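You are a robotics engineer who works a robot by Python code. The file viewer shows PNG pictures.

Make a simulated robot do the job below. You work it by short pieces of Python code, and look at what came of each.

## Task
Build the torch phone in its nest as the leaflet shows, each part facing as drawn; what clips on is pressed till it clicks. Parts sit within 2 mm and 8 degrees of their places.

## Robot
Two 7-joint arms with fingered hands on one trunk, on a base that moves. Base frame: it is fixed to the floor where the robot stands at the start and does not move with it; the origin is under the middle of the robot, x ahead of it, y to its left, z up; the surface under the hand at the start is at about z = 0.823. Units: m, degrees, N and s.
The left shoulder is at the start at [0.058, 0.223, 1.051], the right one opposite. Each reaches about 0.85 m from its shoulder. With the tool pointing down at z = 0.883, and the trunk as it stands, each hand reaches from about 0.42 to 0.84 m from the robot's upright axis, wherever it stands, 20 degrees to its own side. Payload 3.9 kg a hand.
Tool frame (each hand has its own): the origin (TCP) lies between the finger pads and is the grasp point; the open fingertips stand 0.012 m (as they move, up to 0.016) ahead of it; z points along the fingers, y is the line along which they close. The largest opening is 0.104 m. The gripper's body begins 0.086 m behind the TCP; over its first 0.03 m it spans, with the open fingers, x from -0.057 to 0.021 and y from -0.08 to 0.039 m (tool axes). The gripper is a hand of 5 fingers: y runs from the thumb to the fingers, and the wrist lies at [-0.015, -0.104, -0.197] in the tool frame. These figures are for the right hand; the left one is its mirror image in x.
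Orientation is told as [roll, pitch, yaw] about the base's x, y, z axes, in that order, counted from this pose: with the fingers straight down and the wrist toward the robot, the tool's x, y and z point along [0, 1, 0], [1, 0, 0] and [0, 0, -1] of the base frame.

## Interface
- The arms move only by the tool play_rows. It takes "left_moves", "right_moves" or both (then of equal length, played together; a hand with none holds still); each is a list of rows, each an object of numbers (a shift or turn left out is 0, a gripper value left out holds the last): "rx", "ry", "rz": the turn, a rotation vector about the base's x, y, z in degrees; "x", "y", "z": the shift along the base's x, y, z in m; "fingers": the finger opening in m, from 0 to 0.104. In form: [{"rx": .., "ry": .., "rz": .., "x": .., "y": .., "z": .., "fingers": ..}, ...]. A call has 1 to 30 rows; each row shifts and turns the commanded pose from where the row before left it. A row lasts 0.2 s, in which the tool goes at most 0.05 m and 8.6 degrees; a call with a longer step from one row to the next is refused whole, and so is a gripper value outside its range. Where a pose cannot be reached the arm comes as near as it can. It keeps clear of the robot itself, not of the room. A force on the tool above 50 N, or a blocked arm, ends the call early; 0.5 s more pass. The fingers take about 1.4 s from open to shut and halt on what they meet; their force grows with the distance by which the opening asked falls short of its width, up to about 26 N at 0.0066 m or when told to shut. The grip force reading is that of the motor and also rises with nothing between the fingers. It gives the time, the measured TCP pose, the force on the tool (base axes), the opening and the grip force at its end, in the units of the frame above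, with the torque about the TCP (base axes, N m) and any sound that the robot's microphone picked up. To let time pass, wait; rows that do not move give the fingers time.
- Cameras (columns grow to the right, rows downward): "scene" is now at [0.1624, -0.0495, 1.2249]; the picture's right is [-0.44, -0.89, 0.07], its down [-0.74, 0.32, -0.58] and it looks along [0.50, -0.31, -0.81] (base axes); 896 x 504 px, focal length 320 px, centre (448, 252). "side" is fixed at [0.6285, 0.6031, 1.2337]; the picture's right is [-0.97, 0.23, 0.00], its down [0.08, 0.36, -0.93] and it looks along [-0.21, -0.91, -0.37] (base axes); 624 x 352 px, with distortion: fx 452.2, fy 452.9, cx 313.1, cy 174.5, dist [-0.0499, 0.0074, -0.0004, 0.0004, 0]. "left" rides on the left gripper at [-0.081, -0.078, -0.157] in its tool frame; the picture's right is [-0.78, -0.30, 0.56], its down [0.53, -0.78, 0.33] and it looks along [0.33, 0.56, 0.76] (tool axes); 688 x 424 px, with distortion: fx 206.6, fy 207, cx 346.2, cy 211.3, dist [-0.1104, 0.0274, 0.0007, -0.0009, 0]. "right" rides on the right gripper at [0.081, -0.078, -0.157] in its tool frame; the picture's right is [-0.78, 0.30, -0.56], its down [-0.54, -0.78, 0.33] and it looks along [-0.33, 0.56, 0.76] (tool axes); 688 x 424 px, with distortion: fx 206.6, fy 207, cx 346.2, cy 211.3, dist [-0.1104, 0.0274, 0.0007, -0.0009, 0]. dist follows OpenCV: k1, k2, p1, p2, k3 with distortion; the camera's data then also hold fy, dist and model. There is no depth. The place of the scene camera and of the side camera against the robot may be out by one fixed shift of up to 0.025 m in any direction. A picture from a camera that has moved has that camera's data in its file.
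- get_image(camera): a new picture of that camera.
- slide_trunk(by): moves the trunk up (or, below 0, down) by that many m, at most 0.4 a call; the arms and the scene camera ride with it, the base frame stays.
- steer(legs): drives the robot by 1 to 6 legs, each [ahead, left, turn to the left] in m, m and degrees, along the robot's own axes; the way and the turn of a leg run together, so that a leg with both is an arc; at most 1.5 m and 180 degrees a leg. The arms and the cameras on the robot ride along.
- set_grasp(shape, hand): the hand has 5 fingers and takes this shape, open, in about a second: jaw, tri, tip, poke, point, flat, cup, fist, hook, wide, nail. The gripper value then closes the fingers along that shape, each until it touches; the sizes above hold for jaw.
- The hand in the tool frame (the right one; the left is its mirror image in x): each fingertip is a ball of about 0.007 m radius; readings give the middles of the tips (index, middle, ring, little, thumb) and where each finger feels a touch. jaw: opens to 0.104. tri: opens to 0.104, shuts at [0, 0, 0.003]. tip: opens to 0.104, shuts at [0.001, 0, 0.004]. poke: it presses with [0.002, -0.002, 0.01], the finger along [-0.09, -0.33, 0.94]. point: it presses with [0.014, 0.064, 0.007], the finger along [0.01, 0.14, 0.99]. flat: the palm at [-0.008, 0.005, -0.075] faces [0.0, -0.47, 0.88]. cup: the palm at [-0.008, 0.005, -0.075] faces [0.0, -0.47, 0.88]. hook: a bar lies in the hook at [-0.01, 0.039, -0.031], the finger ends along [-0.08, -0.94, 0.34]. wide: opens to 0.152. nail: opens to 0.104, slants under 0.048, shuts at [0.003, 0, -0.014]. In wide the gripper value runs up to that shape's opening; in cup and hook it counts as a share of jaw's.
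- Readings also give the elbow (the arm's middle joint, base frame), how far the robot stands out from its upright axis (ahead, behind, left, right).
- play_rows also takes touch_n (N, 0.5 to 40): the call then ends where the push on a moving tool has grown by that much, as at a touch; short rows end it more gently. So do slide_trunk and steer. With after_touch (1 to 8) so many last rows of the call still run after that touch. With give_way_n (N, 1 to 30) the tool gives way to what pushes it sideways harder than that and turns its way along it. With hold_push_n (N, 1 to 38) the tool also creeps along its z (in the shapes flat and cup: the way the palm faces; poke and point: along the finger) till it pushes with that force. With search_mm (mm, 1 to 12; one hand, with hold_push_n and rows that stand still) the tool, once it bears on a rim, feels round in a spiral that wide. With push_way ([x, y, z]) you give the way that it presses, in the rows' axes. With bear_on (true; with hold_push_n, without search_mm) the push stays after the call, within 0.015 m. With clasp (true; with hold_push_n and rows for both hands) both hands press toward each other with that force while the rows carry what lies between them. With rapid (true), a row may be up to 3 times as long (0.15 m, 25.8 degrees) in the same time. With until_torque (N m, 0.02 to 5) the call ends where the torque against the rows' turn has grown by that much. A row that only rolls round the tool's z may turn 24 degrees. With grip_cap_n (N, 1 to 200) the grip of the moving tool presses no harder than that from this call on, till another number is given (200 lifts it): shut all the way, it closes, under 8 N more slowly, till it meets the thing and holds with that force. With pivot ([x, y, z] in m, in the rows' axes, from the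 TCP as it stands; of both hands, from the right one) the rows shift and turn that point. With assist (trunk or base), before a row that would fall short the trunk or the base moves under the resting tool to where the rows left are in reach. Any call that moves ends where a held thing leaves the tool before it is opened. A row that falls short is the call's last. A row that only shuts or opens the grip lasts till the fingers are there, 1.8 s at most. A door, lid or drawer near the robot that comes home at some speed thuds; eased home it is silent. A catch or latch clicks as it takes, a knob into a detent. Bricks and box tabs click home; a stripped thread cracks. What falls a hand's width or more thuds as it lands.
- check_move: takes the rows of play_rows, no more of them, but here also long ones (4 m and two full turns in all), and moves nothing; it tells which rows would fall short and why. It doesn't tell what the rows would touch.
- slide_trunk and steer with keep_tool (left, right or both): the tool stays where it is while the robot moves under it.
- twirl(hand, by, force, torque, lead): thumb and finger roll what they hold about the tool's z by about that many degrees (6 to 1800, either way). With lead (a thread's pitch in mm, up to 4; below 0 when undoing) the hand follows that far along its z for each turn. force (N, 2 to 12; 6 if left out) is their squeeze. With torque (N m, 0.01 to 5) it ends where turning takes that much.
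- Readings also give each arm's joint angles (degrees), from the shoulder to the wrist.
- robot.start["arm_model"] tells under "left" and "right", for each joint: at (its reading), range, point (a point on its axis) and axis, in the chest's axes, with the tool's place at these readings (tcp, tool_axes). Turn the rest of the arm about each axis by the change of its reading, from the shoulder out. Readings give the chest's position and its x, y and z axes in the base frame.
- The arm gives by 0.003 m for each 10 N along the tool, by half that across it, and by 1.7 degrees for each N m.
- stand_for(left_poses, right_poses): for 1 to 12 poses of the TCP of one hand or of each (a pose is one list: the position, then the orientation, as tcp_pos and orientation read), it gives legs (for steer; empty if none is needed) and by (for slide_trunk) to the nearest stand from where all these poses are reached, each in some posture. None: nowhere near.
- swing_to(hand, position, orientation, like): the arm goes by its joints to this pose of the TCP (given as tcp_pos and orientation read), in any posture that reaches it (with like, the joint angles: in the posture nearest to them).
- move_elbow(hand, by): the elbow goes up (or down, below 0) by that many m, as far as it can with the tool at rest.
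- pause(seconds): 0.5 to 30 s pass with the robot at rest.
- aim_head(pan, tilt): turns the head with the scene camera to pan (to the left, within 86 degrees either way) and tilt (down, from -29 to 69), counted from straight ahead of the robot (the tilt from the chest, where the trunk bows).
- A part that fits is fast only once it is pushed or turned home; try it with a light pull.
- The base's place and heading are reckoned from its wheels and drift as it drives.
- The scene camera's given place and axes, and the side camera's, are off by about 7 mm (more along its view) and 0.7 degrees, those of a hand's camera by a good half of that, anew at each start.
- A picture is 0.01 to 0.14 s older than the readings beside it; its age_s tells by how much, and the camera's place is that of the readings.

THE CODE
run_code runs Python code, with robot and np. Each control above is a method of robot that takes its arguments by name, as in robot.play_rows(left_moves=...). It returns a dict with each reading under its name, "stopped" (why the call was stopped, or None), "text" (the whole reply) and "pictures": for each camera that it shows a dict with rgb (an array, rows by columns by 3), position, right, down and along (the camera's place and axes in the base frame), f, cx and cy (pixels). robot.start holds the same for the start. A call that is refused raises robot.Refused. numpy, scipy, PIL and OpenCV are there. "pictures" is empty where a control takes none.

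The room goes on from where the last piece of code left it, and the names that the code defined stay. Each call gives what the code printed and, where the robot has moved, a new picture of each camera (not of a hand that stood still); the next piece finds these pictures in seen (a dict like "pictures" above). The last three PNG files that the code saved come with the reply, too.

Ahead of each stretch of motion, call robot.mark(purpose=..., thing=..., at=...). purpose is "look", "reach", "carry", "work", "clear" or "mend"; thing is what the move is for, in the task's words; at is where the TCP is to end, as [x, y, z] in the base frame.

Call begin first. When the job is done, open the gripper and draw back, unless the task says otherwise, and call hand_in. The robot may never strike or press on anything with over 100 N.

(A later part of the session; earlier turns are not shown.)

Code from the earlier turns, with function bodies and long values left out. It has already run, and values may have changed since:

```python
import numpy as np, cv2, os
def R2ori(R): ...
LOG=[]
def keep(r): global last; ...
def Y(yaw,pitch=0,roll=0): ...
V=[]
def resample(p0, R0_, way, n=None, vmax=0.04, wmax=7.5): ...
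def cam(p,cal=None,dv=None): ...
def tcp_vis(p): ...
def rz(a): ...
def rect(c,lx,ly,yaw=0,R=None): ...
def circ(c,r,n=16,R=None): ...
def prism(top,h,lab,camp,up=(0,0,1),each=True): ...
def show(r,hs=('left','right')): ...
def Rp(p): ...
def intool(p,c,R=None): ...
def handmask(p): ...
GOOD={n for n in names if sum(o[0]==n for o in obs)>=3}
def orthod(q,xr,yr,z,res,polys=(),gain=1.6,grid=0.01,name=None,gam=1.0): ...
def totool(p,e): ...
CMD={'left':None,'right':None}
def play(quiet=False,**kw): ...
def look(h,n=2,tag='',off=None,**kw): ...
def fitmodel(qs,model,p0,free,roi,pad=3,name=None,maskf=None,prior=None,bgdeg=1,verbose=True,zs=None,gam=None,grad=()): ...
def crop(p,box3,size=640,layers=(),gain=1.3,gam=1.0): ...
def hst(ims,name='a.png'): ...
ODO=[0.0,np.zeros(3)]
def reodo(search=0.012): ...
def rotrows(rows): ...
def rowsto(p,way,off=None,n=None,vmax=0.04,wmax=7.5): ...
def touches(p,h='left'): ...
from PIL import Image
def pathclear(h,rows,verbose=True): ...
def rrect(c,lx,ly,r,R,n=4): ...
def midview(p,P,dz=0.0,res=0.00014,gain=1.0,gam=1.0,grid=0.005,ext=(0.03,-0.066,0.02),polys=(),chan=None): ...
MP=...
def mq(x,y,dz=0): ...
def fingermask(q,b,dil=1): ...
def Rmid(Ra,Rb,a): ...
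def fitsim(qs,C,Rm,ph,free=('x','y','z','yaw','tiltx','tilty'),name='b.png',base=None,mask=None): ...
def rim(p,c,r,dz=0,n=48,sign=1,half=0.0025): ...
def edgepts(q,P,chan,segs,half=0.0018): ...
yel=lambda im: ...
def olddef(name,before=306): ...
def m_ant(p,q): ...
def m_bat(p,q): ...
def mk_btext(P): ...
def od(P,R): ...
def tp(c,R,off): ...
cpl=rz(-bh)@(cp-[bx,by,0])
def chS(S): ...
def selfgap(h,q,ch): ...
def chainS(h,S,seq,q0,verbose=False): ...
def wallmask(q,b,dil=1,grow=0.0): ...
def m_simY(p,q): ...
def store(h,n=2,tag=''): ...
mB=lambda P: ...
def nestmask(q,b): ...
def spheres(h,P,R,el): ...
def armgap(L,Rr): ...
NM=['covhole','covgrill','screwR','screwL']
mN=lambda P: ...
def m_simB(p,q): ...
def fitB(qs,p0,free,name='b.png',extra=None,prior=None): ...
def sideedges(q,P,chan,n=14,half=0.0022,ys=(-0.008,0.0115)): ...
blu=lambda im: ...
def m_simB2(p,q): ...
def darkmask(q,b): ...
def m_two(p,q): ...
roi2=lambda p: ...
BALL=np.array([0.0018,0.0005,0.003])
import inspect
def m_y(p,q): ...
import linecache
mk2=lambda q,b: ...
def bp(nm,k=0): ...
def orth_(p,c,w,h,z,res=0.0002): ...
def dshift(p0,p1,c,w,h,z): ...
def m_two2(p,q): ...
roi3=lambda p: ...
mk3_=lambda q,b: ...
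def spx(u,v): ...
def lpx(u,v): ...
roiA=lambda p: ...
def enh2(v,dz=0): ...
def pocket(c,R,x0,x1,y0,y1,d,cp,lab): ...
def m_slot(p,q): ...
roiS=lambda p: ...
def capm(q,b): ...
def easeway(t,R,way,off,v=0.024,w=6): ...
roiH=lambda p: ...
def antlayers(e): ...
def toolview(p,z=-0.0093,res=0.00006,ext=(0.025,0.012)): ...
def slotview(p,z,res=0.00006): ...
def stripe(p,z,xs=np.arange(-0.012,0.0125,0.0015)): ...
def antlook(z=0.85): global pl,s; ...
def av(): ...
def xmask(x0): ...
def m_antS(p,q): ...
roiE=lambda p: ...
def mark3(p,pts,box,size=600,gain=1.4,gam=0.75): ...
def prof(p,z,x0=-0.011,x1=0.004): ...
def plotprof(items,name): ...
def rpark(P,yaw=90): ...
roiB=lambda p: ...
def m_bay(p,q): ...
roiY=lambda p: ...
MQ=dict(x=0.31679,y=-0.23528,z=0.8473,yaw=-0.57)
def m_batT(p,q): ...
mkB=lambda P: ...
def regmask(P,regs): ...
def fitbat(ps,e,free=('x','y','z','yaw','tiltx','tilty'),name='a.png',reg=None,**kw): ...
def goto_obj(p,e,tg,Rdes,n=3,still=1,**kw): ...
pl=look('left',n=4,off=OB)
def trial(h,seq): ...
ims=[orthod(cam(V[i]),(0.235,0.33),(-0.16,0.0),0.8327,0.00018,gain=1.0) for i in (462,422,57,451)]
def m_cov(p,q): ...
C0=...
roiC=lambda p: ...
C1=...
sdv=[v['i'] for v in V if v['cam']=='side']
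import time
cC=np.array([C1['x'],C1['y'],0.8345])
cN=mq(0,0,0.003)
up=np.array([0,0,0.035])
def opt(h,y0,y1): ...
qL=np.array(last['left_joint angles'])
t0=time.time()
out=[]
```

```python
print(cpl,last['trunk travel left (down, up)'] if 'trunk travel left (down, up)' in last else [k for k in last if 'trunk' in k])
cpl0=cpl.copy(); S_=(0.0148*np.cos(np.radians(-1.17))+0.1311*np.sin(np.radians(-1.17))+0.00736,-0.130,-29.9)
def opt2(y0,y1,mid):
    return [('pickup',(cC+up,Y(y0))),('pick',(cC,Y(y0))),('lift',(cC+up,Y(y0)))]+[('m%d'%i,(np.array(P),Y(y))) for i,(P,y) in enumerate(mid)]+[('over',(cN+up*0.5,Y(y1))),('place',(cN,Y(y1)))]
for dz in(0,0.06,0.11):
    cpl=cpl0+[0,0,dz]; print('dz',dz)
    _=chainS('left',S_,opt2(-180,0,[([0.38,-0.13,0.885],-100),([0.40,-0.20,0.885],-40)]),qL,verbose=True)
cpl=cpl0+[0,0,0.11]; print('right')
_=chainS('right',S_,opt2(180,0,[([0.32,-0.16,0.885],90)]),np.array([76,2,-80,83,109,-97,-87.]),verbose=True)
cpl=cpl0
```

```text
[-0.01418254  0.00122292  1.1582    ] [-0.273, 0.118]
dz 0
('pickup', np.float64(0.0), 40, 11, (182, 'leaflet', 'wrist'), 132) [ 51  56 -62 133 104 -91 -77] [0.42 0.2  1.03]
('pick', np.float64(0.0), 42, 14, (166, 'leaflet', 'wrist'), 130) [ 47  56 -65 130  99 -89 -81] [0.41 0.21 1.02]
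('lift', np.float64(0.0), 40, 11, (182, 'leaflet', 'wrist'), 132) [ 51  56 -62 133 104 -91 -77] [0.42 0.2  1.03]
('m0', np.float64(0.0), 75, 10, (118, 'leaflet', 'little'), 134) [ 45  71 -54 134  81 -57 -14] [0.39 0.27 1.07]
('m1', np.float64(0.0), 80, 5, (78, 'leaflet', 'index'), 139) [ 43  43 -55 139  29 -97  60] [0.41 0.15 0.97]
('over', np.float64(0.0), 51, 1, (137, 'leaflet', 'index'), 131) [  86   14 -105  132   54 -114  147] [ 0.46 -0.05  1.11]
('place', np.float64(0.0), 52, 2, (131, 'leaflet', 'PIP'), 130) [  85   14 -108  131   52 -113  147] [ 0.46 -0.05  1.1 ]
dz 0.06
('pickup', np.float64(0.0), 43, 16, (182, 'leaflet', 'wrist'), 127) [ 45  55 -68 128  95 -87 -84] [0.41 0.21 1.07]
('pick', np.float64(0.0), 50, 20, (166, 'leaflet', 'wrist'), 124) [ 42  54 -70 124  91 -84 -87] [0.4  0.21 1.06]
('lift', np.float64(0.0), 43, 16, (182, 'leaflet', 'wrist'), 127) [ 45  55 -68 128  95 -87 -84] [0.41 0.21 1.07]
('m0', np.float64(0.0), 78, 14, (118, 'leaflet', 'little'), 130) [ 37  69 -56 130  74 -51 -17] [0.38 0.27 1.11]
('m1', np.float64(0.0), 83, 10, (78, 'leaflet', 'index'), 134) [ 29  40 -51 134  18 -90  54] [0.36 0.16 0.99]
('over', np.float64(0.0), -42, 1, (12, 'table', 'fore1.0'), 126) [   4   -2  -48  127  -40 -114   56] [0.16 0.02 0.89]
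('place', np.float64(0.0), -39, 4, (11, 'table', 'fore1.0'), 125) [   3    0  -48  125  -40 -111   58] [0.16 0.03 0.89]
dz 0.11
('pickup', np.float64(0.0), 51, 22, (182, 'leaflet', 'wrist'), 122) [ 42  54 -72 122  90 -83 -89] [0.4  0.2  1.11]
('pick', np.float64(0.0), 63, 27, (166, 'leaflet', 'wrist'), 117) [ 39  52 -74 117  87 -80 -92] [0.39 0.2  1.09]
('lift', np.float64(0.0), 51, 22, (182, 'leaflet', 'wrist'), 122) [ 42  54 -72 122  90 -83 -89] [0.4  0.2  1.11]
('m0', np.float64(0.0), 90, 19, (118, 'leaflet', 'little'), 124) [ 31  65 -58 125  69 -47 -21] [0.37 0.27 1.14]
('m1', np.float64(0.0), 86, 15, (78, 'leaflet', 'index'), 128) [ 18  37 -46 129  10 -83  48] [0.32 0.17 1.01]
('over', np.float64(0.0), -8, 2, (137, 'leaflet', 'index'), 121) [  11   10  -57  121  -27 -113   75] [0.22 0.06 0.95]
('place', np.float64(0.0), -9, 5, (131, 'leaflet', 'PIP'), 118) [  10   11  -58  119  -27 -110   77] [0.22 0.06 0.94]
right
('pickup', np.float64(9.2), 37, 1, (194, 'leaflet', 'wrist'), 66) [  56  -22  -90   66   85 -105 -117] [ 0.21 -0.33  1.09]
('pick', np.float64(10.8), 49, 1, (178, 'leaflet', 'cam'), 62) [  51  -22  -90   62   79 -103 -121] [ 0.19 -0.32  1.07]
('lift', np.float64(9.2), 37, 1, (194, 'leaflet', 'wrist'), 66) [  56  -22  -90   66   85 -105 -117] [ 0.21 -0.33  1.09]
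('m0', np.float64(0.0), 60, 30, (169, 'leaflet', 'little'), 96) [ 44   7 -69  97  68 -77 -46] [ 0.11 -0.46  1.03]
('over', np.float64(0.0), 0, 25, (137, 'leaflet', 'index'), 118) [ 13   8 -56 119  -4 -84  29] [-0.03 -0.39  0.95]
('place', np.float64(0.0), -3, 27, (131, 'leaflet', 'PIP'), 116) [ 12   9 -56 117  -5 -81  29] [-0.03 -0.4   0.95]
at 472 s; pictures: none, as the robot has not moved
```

```python
t0=time.time(); out=[]
qm=np.array([45,71,-54,134,81,-57,-14.])
seq=[('m0',(np.array([0.39,-0.15,0.885]),Y(-95))),('m1',(np.array([0.35,-0.21,0.88]),Y(-40))),('over',(cN+up*0.4,Y(0))),('place',(cN,Y(0)))]
for x in(-0.04,-0.09,-0.14):
    for y in(-0.25,-0.19,-0.13,-0.07):
        for hd in(-15,0,12):
            res=chainS('left',(x,y,hd),seq,qm)
            out.append(((x,y,hd),max(r_[1] for r_ in res[1:]),min(r_[2] for r_ in res[1:]),min(r_[3] for r_ in res),res[-1][3],res[-1][5]))
for o in sorted(out,key=lambda o:-o[3])[:20]: print(o)
print(time.time()-t0)
A=rz(ODO[0]); od=lambda P,R:[float(v) for v in np.r_[A.T@(np.array(P)-ODO[1]),R2ori(A.T@R)]]
print(robot.stand_for(left_poses=[od(cN,Y(0)),od(cN+up*0.5,Y(0)),od([0.35,-0.21,0.88],Y(-40))])['text'])
```

```text
((-0.14, -0.25, 12), np.float64(0.0), 140, 19, 21, 99)
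((-0.14, -0.19, 12), np.float64(0.0), 129, 18, 19, 91)
((-0.14, -0.25, 0), np.float64(0.0), 150, 14, 16, 109)
((-0.14, -0.13, 0), np.float64(0.0), 133, 14, 16, 91)
((-0.09, -0.25, 12), np.float64(0.0), 120, 13, 15, 109)
((-0.14, -0.19, 0), np.float64(0.0), 142, 13, 15, 101)
((-0.09, -0.19, 12), np.float64(0.0), 114, 12, 14, 101)
((-0.09, -0.13, 12), np.float64(0.0), 107, 10, 11, 92)
((-0.14, -0.07, 0), np.float64(0.0), 126, 10, 11, 79)
((-0.09, -0.07, 0), np.float64(0.0), 112, 9, 11, 88)
((-0.14, -0.13, 12), np.float64(0.0), 121, 9, 9, 81)
((-0.14, -0.25, -15), np.float64(0.0), 153, 8, 10, 121)
((-0.14, -0.07, -15), np.float64(0.0), 145, 8, 10, 92)
((-0.09, -0.25, 0), np.float64(0.0), 122, 7, 9, 118)
((-0.09, -0.13, 0), np.float64(0.0), 117, 7, 9, 100)
((-0.04, -0.25, 12), np.float64(0.0), 92, 6, 8, 118)
((-0.04, -0.13, 12), np.float64(0.0), 68, 6, 8, 100)
((-0.09, -0.19, 0), np.float64(0.0), 120, 6, 8, 110)
((-0.14, -0.19, -15), np.float64(0.0), 151, 6, 8, 113)
((-0.14, -0.13, -15), np.float64(0.0), 150, 6, 8, 104)
37.7071168422699
legs: []
by: 0.1
at 472 s; pictures: scene, side
```

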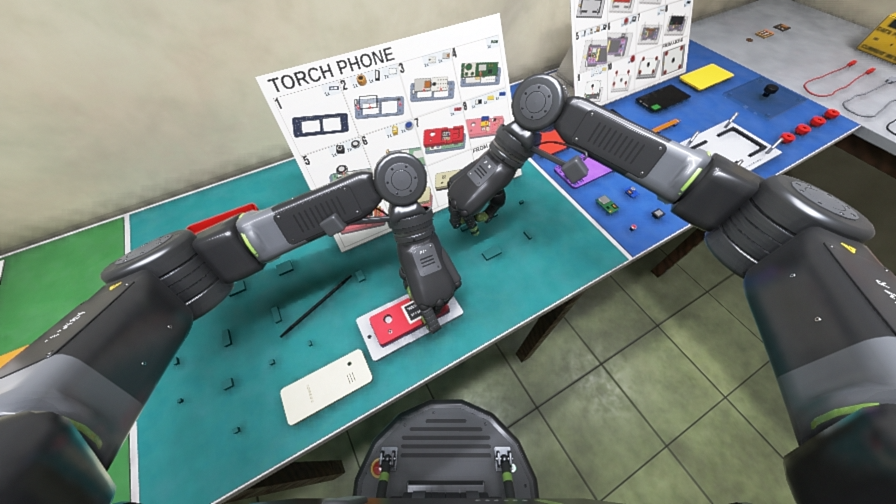

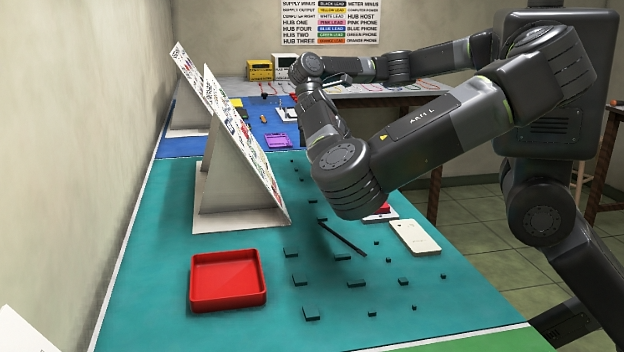

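```python
for i,l in enumerate(LOG):
    for h in('left','right'):
        T=l.get(h+'_touch')
        if l.get(h+'_shape') in('tri',):
            print(i,l['time_s'],h,np.round(l[h+'_tcp_pos'],4).tolist(),l[h+'_orientation'],'gap',l[h+'_finger_gap'],'grip',l[h+'_gripper_force'],'Fz',l[h+'_force'][2],None if not T else [None if T[k] is None else np.round(np.array(T[k])*1e3,1).tolist() for k in(0,1,4)],[np.round(np.array(l[h+'_fingertips'][k])*1e3,1).tolist() for k in(0,1,4)])
ks=[k for k in linecache.cache if k.startswith('code')]
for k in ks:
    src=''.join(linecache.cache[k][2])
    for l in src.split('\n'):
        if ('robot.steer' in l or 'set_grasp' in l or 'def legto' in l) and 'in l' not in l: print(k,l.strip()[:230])
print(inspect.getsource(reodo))
```

```text
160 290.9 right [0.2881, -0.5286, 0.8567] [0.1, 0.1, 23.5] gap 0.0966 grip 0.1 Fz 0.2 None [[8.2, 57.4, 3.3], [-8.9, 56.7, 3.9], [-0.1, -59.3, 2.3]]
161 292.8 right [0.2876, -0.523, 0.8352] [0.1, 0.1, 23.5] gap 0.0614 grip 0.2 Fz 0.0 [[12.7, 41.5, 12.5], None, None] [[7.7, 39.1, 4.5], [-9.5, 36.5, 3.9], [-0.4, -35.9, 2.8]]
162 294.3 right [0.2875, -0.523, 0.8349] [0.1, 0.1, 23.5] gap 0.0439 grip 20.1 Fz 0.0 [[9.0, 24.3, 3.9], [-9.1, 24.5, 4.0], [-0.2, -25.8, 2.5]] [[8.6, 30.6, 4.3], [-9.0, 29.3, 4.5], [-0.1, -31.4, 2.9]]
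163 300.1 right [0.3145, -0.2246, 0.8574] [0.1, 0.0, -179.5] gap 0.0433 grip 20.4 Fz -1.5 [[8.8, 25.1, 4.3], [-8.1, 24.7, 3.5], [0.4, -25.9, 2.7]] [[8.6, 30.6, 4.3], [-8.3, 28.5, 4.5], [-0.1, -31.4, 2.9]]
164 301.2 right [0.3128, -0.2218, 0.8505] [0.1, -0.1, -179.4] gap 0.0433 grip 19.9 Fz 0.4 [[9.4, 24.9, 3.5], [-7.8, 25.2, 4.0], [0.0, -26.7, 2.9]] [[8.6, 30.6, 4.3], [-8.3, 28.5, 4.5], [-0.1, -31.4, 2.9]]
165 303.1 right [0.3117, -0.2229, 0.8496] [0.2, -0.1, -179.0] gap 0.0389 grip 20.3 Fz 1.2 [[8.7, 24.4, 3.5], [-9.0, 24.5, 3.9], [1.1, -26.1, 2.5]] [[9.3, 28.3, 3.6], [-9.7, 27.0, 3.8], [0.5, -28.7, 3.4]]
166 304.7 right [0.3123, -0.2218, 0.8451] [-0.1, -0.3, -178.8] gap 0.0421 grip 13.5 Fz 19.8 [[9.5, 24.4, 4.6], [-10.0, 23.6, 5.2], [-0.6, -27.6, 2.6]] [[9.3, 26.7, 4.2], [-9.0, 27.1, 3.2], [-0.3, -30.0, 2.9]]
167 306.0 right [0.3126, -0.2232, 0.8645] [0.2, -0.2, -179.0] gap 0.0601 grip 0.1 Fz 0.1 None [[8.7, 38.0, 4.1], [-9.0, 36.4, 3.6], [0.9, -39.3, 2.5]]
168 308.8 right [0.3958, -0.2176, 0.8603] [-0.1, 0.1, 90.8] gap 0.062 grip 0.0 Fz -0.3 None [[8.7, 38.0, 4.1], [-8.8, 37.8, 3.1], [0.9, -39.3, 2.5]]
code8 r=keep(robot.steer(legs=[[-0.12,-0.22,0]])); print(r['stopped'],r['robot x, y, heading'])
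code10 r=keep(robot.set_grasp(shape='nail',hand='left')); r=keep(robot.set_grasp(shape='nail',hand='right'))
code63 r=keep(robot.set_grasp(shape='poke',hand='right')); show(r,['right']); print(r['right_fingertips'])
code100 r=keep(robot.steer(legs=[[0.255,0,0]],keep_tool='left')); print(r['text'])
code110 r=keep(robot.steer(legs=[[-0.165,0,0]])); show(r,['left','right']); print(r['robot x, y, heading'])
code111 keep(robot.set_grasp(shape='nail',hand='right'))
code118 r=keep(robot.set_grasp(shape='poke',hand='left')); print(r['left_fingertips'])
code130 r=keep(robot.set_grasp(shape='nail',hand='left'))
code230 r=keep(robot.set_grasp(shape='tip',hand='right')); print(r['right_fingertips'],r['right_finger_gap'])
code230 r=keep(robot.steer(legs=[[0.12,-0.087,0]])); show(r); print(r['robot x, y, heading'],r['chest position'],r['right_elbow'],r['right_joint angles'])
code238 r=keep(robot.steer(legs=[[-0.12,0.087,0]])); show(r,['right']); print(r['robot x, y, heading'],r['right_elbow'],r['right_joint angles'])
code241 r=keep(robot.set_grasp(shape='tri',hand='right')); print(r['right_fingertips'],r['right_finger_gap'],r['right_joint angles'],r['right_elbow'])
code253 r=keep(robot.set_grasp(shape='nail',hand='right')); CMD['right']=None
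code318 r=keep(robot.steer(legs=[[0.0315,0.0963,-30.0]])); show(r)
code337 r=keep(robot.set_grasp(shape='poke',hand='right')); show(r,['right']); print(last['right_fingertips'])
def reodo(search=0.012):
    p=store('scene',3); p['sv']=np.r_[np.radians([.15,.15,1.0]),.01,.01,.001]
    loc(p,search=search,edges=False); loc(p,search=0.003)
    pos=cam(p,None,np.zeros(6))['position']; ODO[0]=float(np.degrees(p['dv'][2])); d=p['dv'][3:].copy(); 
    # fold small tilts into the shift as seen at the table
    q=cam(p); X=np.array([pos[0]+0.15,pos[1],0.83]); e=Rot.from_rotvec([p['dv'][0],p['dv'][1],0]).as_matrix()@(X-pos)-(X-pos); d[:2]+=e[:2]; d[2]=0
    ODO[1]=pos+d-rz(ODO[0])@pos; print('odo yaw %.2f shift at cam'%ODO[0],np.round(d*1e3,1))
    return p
at 472 s; pictures: none, as the robot has not moved
```

```python
robot.mark(purpose='clear',thing='battery',at=[0.316,-0.235,0.88])
t,R=tcp_vis(pl)
rows=[dict(fingers=0.038),dict(z=0.012)]+rotrows(resample(t+[0,0,0.012],R,[(np.array([0.314,-0.225,0.882]),Y(-180.3))],n=2))
print(armgap(rows,[{}]*len(rows)))
r=play(left_moves=rows); CMD['left']=None
r=keep(robot.set_grasp(shape='tri',hand='left')); show(r,['left']); print(r['left_fingertips'])
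pl=look('left',n=4); pr=look('right',n=4,names=NM,off=BALL); s=look('scene',n=4)
Image.fromarray(np.vstack([midview(v,MQ,dz=0,grid=0,gain=1.0,ext=(0.034,-0.07,0.07),res=0.00018) for v in (pl,pr,s)])).save('a.png')
```

```text
[18, 23, 49, 76]
t=474.1 stopped=None
 left pos [0.3089, -0.2175, 0.8828] ori [0.2, 0.1, -179.6] F [0.0, 0.2, 0.4] meanF None gap 0.0377 grip 0.0
   tips [-0.0014, 0.0257, -0.0142] [-0.0008, -0.0265, -0.0147] touch None
t=475.0 stopped=None
 left pos [0.3088, -0.217, 0.8831] ori [0.1, 0.0, -179.5] F [1.1, 0.5, 1.1] meanF None gap 0.0971 grip 0.1
   tips [-0.0078, 0.0554, 0.0038] [-0.0006, -0.058, 0.0019] touch None
[[-0.0078, 0.0554, 0.0038], [0.0084, 0.0534, 0.0052], [0.0252, -0.007, -0.055], [0.0356, -0.009, -0.0619], [-0.0006, -0.058, 0.0019]]
view 465 left n 3 med 0.03 max 0.08 edges 45 0.06 [ 0.05 -0.02 -1.21] [ 4.6 -5.  -0.9] ['screwL', 'covhole', 'covgrill']
  tcp [ 0.3132 -0.2242  0.8823] [0.01, -0.04, 179.35] point [ 0.31327 -0.22116  0.88933] vis-cmd [0. 0. 0.]
view 466 right n 1 med 0.08 max 0.08 edges 80 0.10 [-0.17  0.   -1.22] [-2.7 -4.8  0.6] ['screwR']
  tcp [ 0.3851 -0.4009  0.881 ] [0.12, 0.71, 89.83] point [ 0.38326 -0.40046  0.87798] vis-cmd [-0.7 -1.  -0. ]
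view 467 scene n 17 med 0.12 max 0.41 edges 69 0.07 [-0.09  0.03 -1.33] [ 9.1  2.7 -0.2] ['screwL', 'screwR', 'covhole', 'covgrill', 'spudL', 'spudR']
at 477 s; pictures: scene, left, side, a.png
```

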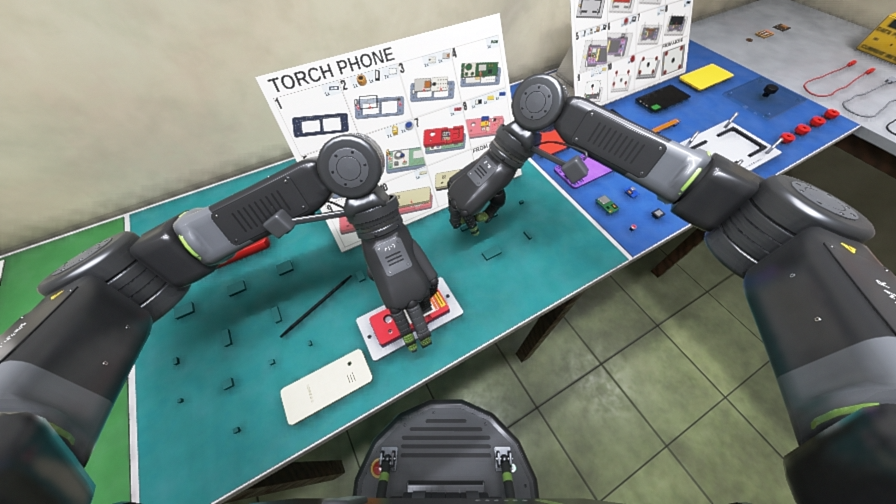

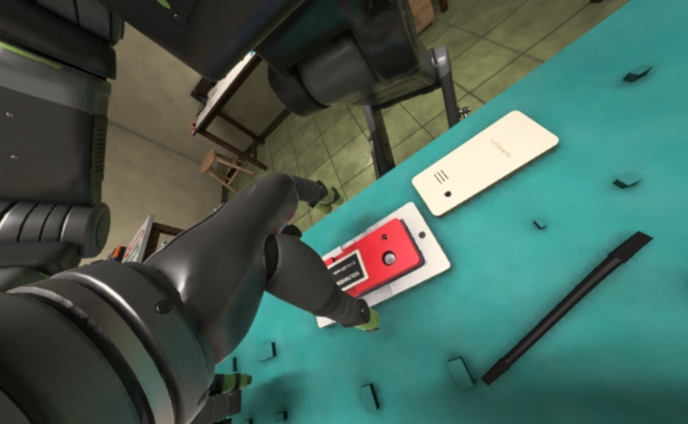

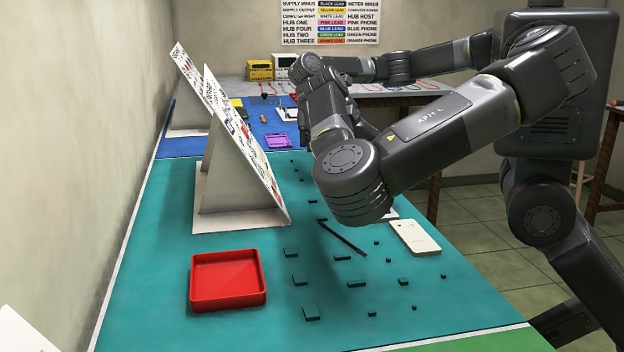

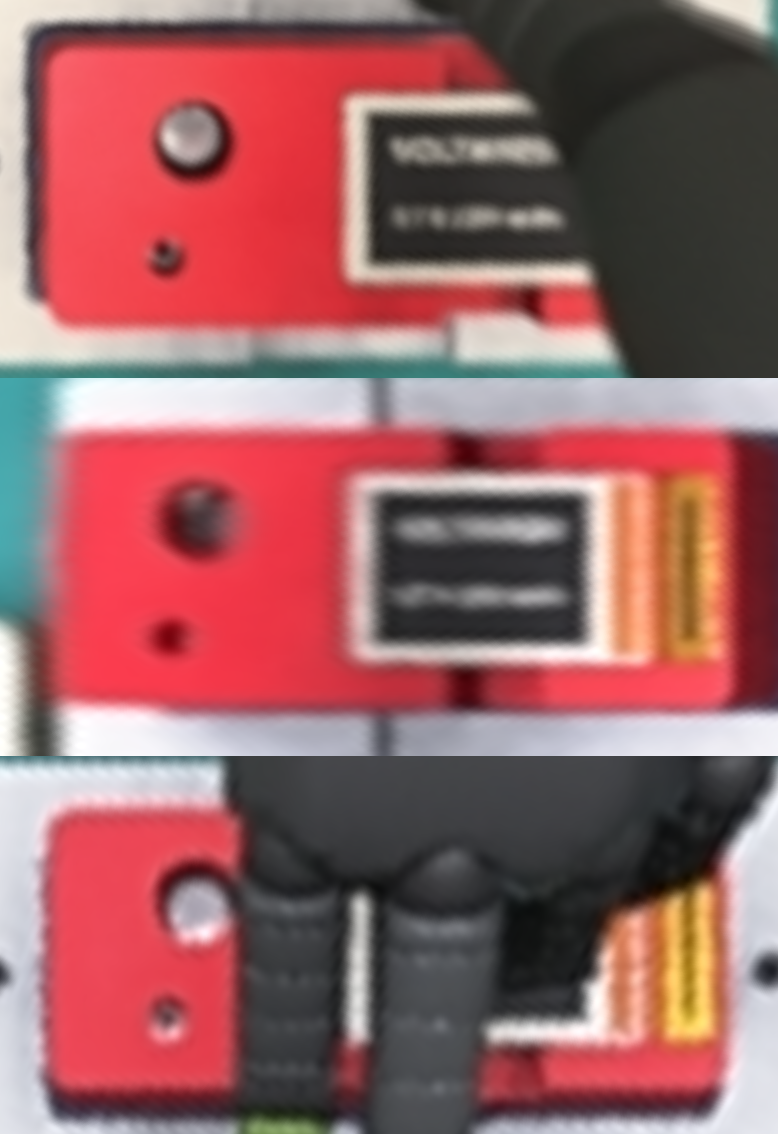

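```python
OC=np.array([0,-0.0007,0.0024]); RC=Y(C1['yaw']-360); cC=np.array([C1['x'],C1['y'],C1['z']])
robot.mark(purpose='reach',thing='back cover',at=[0.2812,-0.0806,0.835])
rows=rowsto(pl,[(cC+[0.006,-0.03,0.036],RC,0.068),(cC+[0,0,0.0155],RC,0.068)],off=OC)
print(len(rows),robot.check_move(left_moves=rows+[dict(z=-0.016)])['text'][:200])
r=play(left_moves=rows+[dict()]); print(r['left_joint angles'])
pl=look('left',n=4,off=OC)
def mkC(q,b):
    m=capm(q,b)|darkmask(q,b)&False
    if q['cam']=='left': m|=cv2.dilate(handmask(q),np.ones((9,9),np.uint8))[b[1]:b[3],b[0]:b[2]]>0
    return m
C3=fitmodel([cam(pl)],m_cov,C1,['x','y','yaw'],roiC,pad=2,bgdeg=2,grad=('c',),maskf=mkC,name='a.png',zs=4); print(intool(pl,[C3['x'],C3['y'],C3['z']]))
```

```text
4 every row is in reach
left fingertips at the last pose, as now bent (base frame): [[0.217, -0.067, 0.832], [0.216, -0.085, 0.831], [0.282, -0.1, 0.89], [0.283, -0.111, 0.897], [0.334, -0.074, 0.833]]
t=478.7 stopped=None
 left pos [0.2761, -0.0752, 0.8506] ori [0.0, -0.2, -179.0] F [0.9, 0.3, 0.9] meanF None gap 0.0675 grip 0.0
   tips [-0.0094, 0.0406, 0.0038] [0.0, -0.0418, 0.0033] touch None
[46.2, 56.2, -61.3, 132.8, 100.5, -90.9, -79.2]
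view 468 left n 0 med 0.00 max 0.00 edges 34 0.06 [-0.   -0.02 -1.26] [ 8.1 -5.8  0.1] []
  tcp [ 0.2814 -0.0811  0.8516] [0.14, -0.02, 179.89] point [ 0.28212 -0.08107  0.84919] vis-cmd [3.1 0.2 1.1]
x=282.34(0.02) y=-80.57(0.01) yaw=179.94(0.03) rms 5.8
[-0.54 -0.93 19.05]
at 479 s; pictures: scene, left, side, a.png
```

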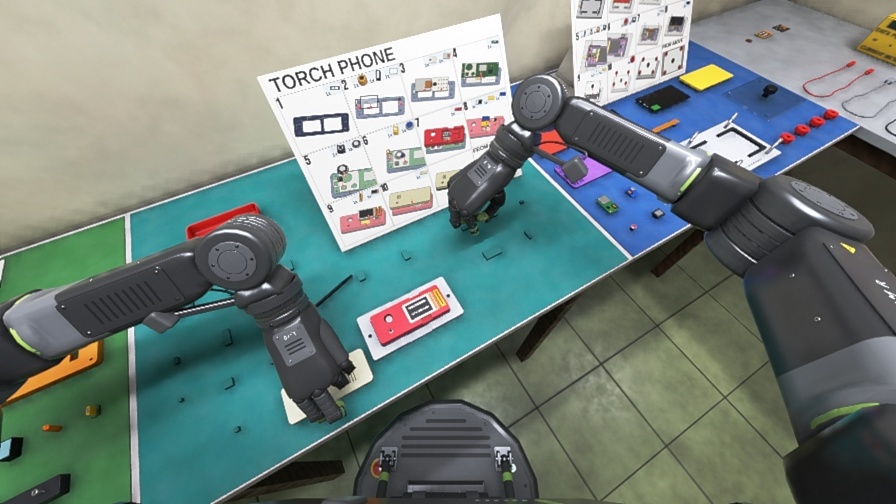

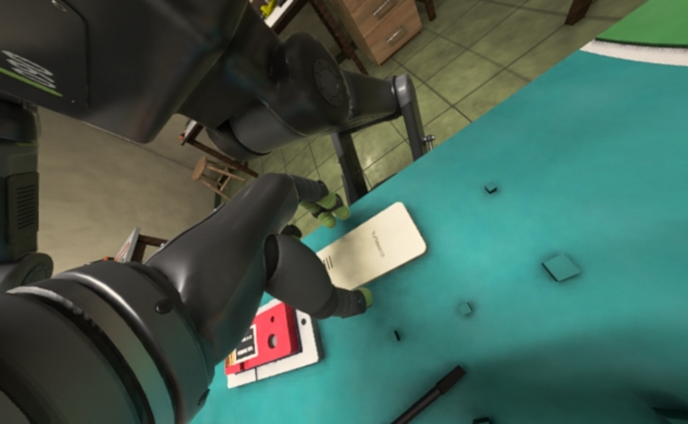

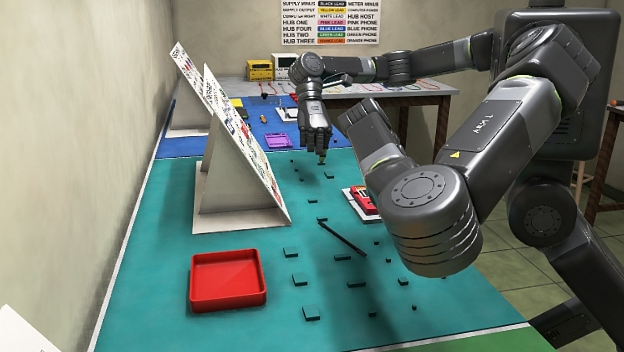

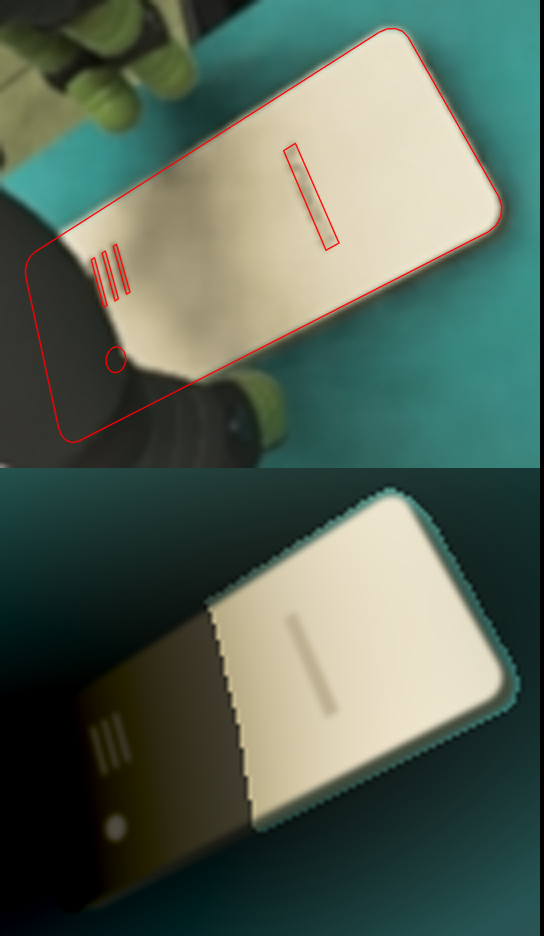

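```python
prP=look('right',n=6,names=NM,off=BALL); sP=look('scene',n=6)
r=play(left_moves=[dict(z=-0.012,y=0.0004),dict(z=-0.002),dict(z=-0.0015),dict(z=-0.001),dict(z=-0.001),dict(z=-0.001)],touch_n=2)
pl=look('left',n=2,off=OC); print(touches(pl))
C3=fitmodel([cam(pl)],m_cov,C3,['x','y','yaw'],roiC,pad=2,bgdeg=2,grad=('c',),maskf=mkC); print(intool(pl,[C3['x'],C3['y'],C3['z']]))
```

```text
view 469 right n 2 med 0.07 max 0.07 edges 80 0.07 [-0.14  0.03 -1.25] [-2.9 -3.8 -0.4] ['screwR', 'covhole']
  tcp [ 0.3854 -0.4     0.8808] [0.16, 0.58, 89.92] point [ 0.38355 -0.39953  0.87785] vis-cmd [-0.4 -0.1 -0.2]
view 470 scene n 26 med 0.08 max 0.42 edges 80 0.11 [-0.07  0.02 -1.31] [8.8 3.1 0.2] ['screwL', 'screwR', 'spudR']
t=480.6 stopped=stopped in row 6 (left hand): the force on the tool changed by as much as was asked; the commanded pose now lies on the row's line, as far along as the tool got
 left pos [0.2744, -0.0749, 0.8344] ori [-0.1, -0.2, -179.0] F [-0.7, 0.0, 0.2] meanF None gap 0.0676 grip 0.1
   tips [-0.0094, 0.0406, 0.0038] [0.0, -0.0418, 0.0033] touch None
 stopped in row 6 (left hand): the force on the tool changed by as much as was asked; the commanded pose now lies on the row's line, as far along as the tool got
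view 471 left n 0 med 0.00 max 0.00 edges 30 0.05 [ 0.03 -0.04 -1.19] [ 8.6 -5.2 -0.6] []
  tcp [ 0.281  -0.0812  0.8352] [0.05, -0.14, 179.89] point [ 0.28171 -0.0812   0.83279] vis-cmd [0. 0. 0.]
None
x=282.52(0.03) y=-80.43(0.01) yaw=179.91(0.03) rms 6.2
[-0.78 -1.51  2.64]
at 481 s; pictures: scene, left, side
```

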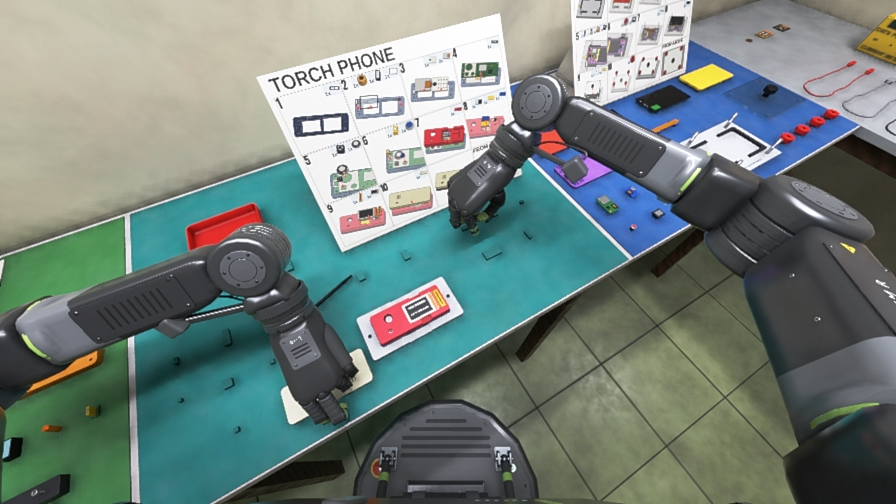

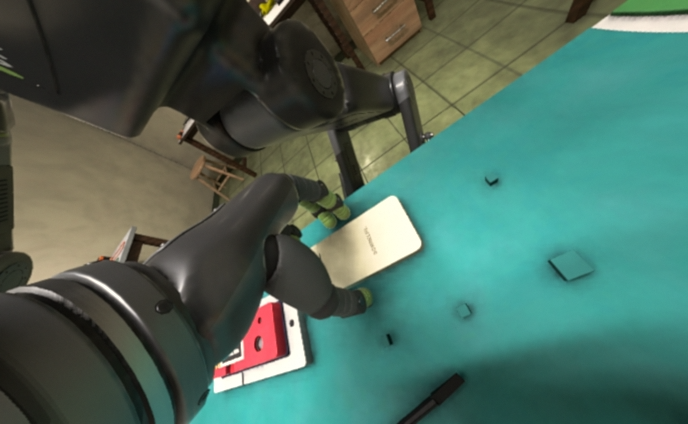

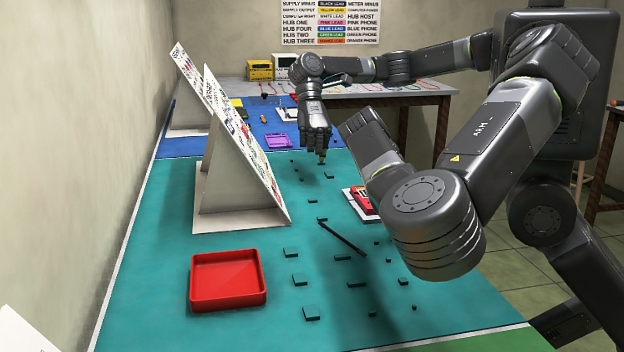

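```python
r=play(left_moves=[dict(x=0.0006,z=-0.0006),dict(),dict(fingers=0.0),dict(),dict()],hold_push_n=3,push_way=[0,0,-1],grip_cap_n=12); print(r['left_fingertips'])
pl=look('left',n=2,off=OC)
C4=fitmodel([cam(pl)],m_cov,C3,['x','y','yaw'],roiC,pad=2,bgdeg=2,grad=('c',),maskf=mkC); print(intool(pl,[C4['x'],C4['y'],C4['z']]))
T=r['left_touch']
if T and T[4] is not None and T[0] is not None and r['left_finger_gap']>0.04:
    GOOD.discard('covhole'); GOOD.discard('covgrill'); NM=['screwR','screwL']
    robot.mark(purpose='carry',thing='back cover',at=[0.3168,-0.2353,0.851])
    r=play(left_moves=[dict(z=0.003),dict(z=0.005),dict(z=0.008),dict()]); print(r['left_fingertips'])
    pl=look('left',n=4,off=OC); t,R=tcp_vis(pl); c=t+R@[-0.0008,-0.001,0.002]
    C5=fitmodel([cam(pl)],m_cov,dict(C4,x=c[0],y=c[1],z=c[2],tiltx=0,tilty=0),['x','y','z','yaw','tiltx','tilty'],roiC,pad=2,bgdeg=2,grad=('c',),maskf=mkC,name='a.png',zs=4); print(intool(pl,[C5['x'],C5['y'],C5['z']]))
```

```text
t=482.1 stopped=None
 left pos [0.2747, -0.075, 0.8342] ori [-0.1, -0.3, -179.0] F [-0.5, 0.2, 4.8] meanF [-0.58, -0.08, 3.83] gap 0.0523 grip 0.1
   tips [-0.0091, 0.0325, 0.0038] [-0.0002, -0.0353, 0.0031] touch [[-0.0131, 0.0339, 0.0114], [0.0108, 0.0283, 0.0078], None, None, [-0.0016, -0.0339, 0.0081]]
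[[-0.0091, 0.0325, 0.0038], [0.0087, 0.0322, 0.0031], [0.0252, -0.007, -0.055], [0.0356, -0.009, -0.0619], [-0.0002, -0.0353, 0.0031]]
view 472 left n 0 med 0.00 max 0.00 edges 29 0.04 [ 0.03 -0.04 -1.19] [ 8.7 -5.2 -0.6] []
  tcp [ 0.2813 -0.0813  0.835 ] [0.06, -0.22, 179.85] point [ 0.28203 -0.08135  0.83257] vis-cmd [0. 0. 0.]
x=283.08(0.03) y=-80.43(0.01) yaw=180.28(0.04) rms 6.7
[-0.92 -1.75  2.42]
t=483.4 stopped=None
 left pos [0.2746, -0.0744, 0.8495] ori [0.0, -0.2, -179.0] F [-0.7, 0.5, 0.7] meanF None gap 0.048 grip 11.7
   tips [-0.0087, 0.0297, 0.0042] [-0.0001, -0.0347, 0.0033] touch [[-0.0083, 0.0252, 0.004], [0.0093, 0.0246, 0.0042], None, None, [0.0002, -0.0292, 0.003]]
[[-0.0087, 0.0297, 0.0042], [0.0095, 0.0305, 0.0036], [0.0251, -0.0076, -0.0626], [0.0369, -0.0081, -0.0677], [-0.0001, -0.0347, 0.0033]]
view 473 left n 0 med 0.00 max 0.00 edges 33 0.04 [ 0.03 -0.01 -1.2 ] [ 8.  -6.  -0.3] []
  tcp [ 0.2821 -0.0816  0.849 ] [0.12, 0.05, 179.88] point [ 0.28282 -0.08165  0.84665] vis-cmd [ 0.8 -0.3 -1.9]
x=285.93(0.08) y=-80.55(0.03) z=850.14(0.17) yaw=179.60(0.04) tiltx=-2.00(0.12) tilty=1.62(0.13) rms 5.5
[-1.1  -3.81 -1.09]
at 483 s; pictures: scene, left, side, a.png
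```

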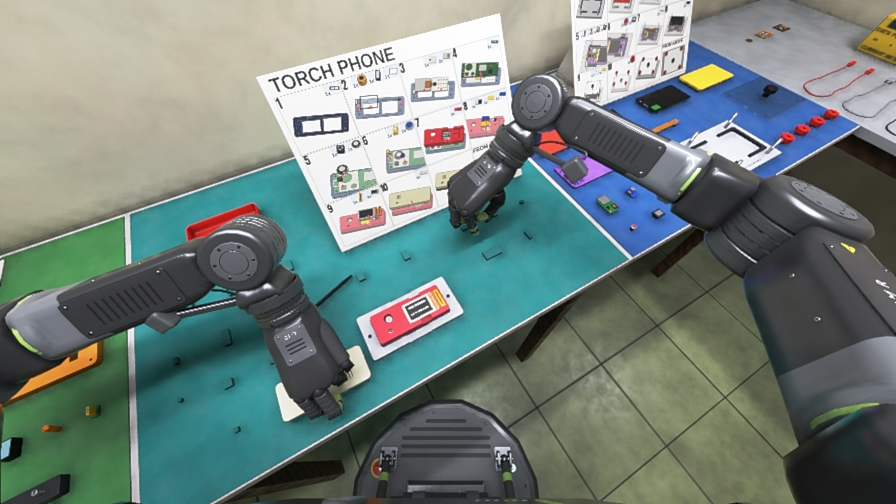

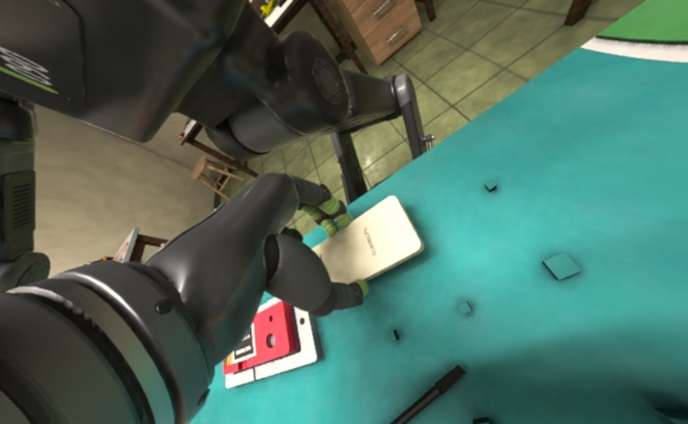

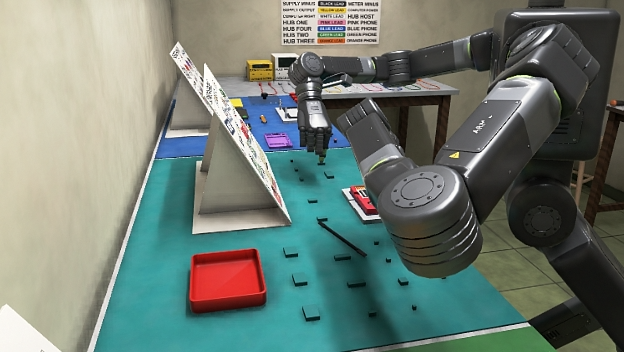

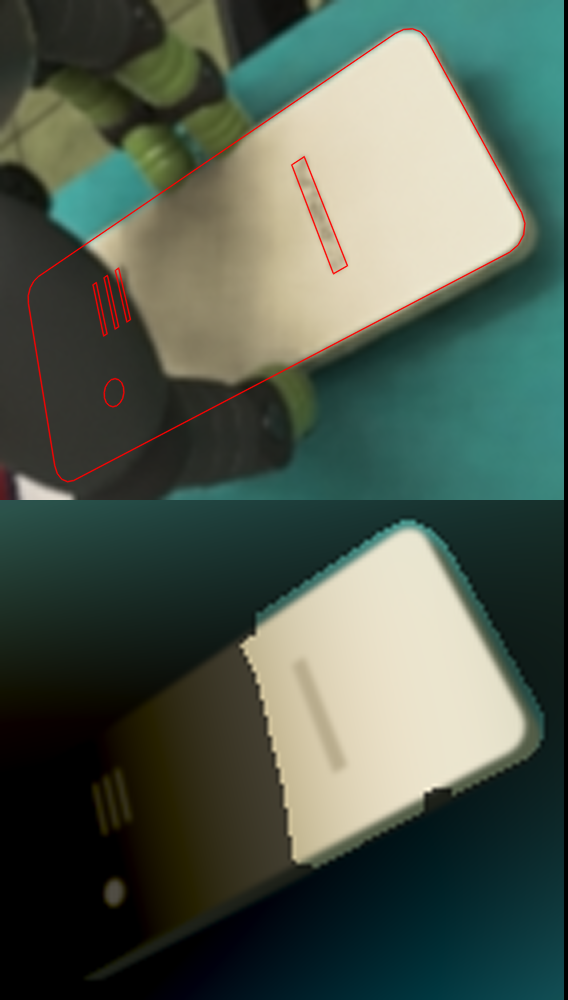

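```python
pr=look('right',n=4,names=NM,off=BALL); s=look('scene',n=4)
def greymask(q,b):
    im=q['rgbf'][b[1]:b[3],b[0]:b[2]]; g=(np.ptp(im,axis=2)<14)&(im.mean(2)<125)
    g=cv2.morphologyEx(g.astype(np.uint8),cv2.MORPH_OPEN,np.ones((4,4),np.uint8)); return cv2.dilate(g,np.ones((5,5),np.uint8))>0
mkC2=lambda q,b:mkC(q,b)|greymask(q,b)|(nestmask(q,b) if q['cam']!='left' else False)
C6=fitmodel([cam(pl),cam(s),cam(pr)],m_cov,dict(C5,x=c[0],y=c[1],z=c[2],tiltx=0,tilty=0),['x','y','z','yaw','tiltx','tilty','h'],roiC,pad=2,bgdeg=2,grad=('c',),maskf=mkC2,name='a.png',zs=4); print(intool(pl,[C6['x'],C6['y'],C6['z']]))
```

```text
view 474 right n 1 med 0.05 max 0.05 edges 80 0.05 [-0.21  0.02 -1.26] [-2.9 -3.8 -0.8] ['screwR']
  tcp [ 0.3856 -0.4001  0.8806] [0.13, 0.66, 89.91] point [ 0.38375 -0.39962  0.87759] vis-cmd [-0.2 -0.2 -0.4]
view 475 scene n 26 med 0.08 max 0.36 edges 80 0.10 [-0.06  0.03 -1.33] [9.1 2.6 0.1] ['screwL', 'screwR', 'spudR']
x=284.21(0.03) y=-80.94(0.02) z=846.52(0.05) yaw=179.27(0.03) tiltx=-2.38(0.06) tilty=-0.68(0.12) h=8.20(0.37) rms 11.1
[-0.72 -2.08  2.52]
at 483 s; pictures: a.png
```

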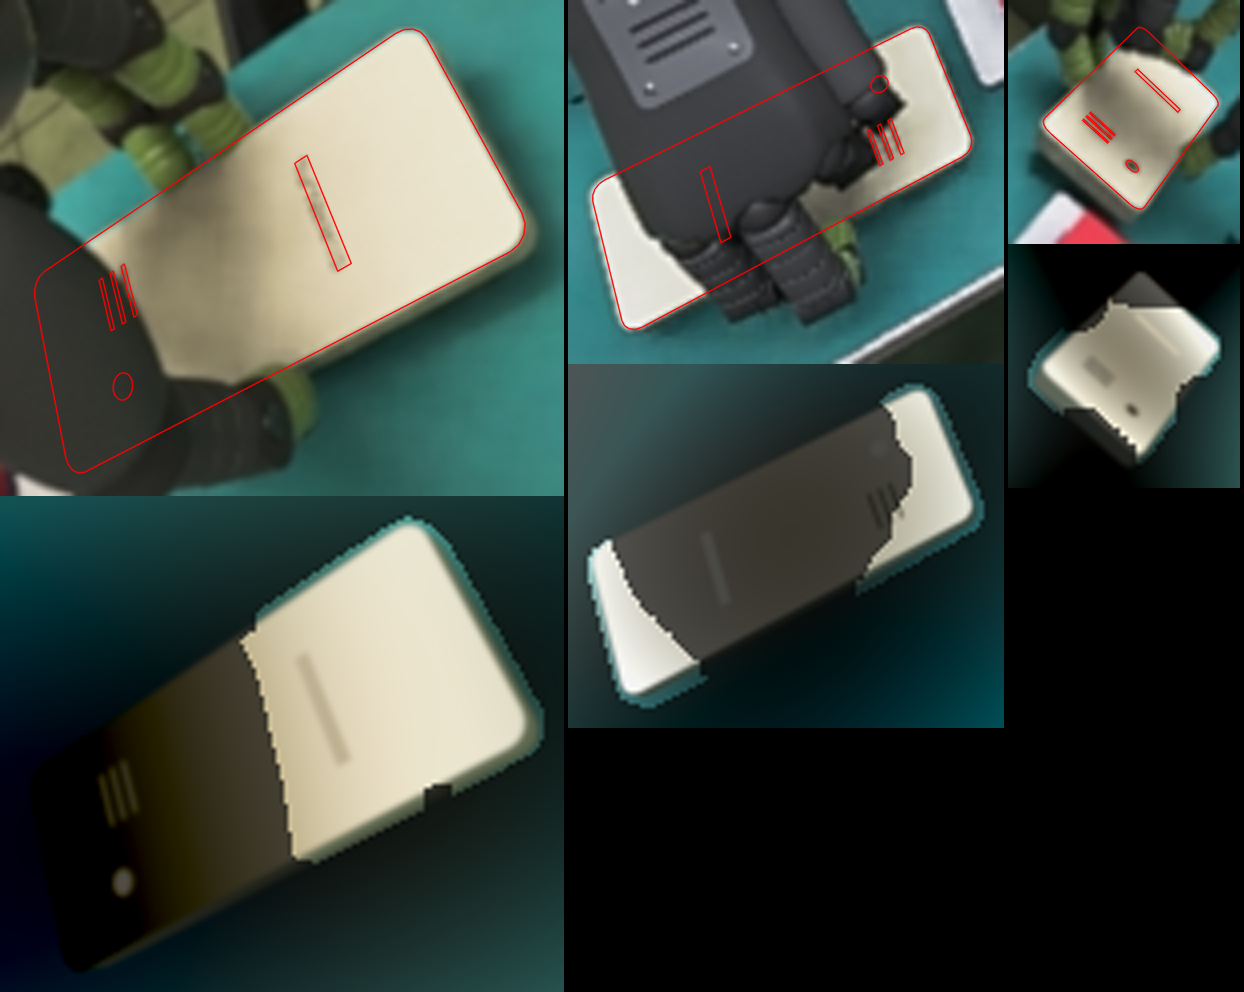

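```python
OC,RCo=totool(pl,C6); t,R=tcp_vis(pl)
rows1=rotrows(resample(t,R,[(t+[0.01,0,0.022],Y(-176)),(np.array([0.345,-0.105,0.878]),Y(-140)),(np.array([0.395,-0.15,0.878]),Y(-90))],vmax=0.035,wmax=8))
print(len(rows1),pathclear('left',rows1,False),armgap(rows1,[{}]*len(rows1))); print(robot.check_move(left_moves=rows1)['text'][:120])
o=np.array(last['robot x, y, heading']); S0_=np.r_[(rz(ODO[0])@[o[0],o[1],0]+ODO[1])[:2],o[2]+ODO[0]]; St=np.array([-0.13,-0.19,3.0]); turn=St[2]-S0_[2]
leg=rz(-(S0_[2]+turn/2))@np.r_[St[:2]-S0_[:2],0]/(np.sin(np.radians(turn/2))/np.radians(turn/2)); leg=[float(leg[0]),float(leg[1]),float(turn)]; print(S0_,leg)
for a in(0,0.33,0.66,1):
    S=S0_+(St-S0_)*a
    print(np.round(S,3),chainS('left',S,[('m',(np.array([0.395,-0.15,0.878]),Y(-90)))],qm),chainS('right',S,[('m',(np.array([0.385,-0.40,0.881]),Y(90)))],np.array(last['right_joint angles'])))
_=chainS('left',St,[('m',(np.array([0.395,-0.15,0.878]),Y(-90))),('m1',(np.array([0.345,-0.215,0.878]),Y(-35))),('over',(cN+up*0.4,Y(0))),('place',(cN,Y(0)))],qm,verbose=True)
```

```text
12 [58, 60, 61, 63, 64, 65, 65, 65, 65, 65, 65, 65] [216, 208, 197, 188, 178, 168, 158, 149, 141, 133, 127, 123]
every row is in reach
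left fingertips at the last pose, as now bent (base frame): [[0.381, -0.171, 0.875], [0.399, -0.17
[ 1.94773273e-02 -1.30018350e-01 -2.98700000e+01] [-0.13327056720163516, -0.09435873463694883, 32.87]
[ 1.900e-02 -1.300e-01 -2.987e+01] [('m', np.float64(0.0), 100, 10, (96, 'leaflet', 'little'), 133)] [('m', np.float64(0.0), 238, 34, (104, 'leaflet', 'little'), 80)]
[ -0.03   -0.15  -19.023] [('m', np.float64(0.0), 166, 27, (96, 'leaflet', 'little'), 116)] [('m', np.float64(0.0), 254, 36, (104, 'leaflet', 'little'), 81)]
[-0.079 -0.17  -8.176] [('m', np.float64(0.0), 161, 45, (96, 'leaflet', 'little'), 96)] [('m', np.float64(0.0), 256, 39, (104, 'leaflet', 'little'), 80)]
[-0.13 -0.19  3.  ] [('m', np.float64(0.0), 156, 40, (96, 'leaflet', 'little'), 70)] [('m', np.float64(0.0), 267, 41, (104, 'leaflet', 'little'), 79)]
('m', np.float64(0.0), 156, 40, (96, 'leaflet', 'little'), 70) [ 69  18 -62  70  89 -75 -51] [0.17 0.14 1.03]
('m1', np.float64(0.0), 178, 36, (122, 'leaflet', 'index'), 100) [ 58  15 -63 101  38 -79  32] [0.15 0.12 0.98]
('over', np.float64(0.0), 138, 13, (136, 'leaflet', 'index'), 101) [  53    4  -66  102   14 -102   67] [0.14 0.05 0.95]
('place', np.float64(0.0), 135, 15, (131, 'leaflet', 'PIP'), 101) [  52    4  -67  101   13 -100   67] [0.14 0.05 0.95]
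at 483 s; pictures: scene, side
```

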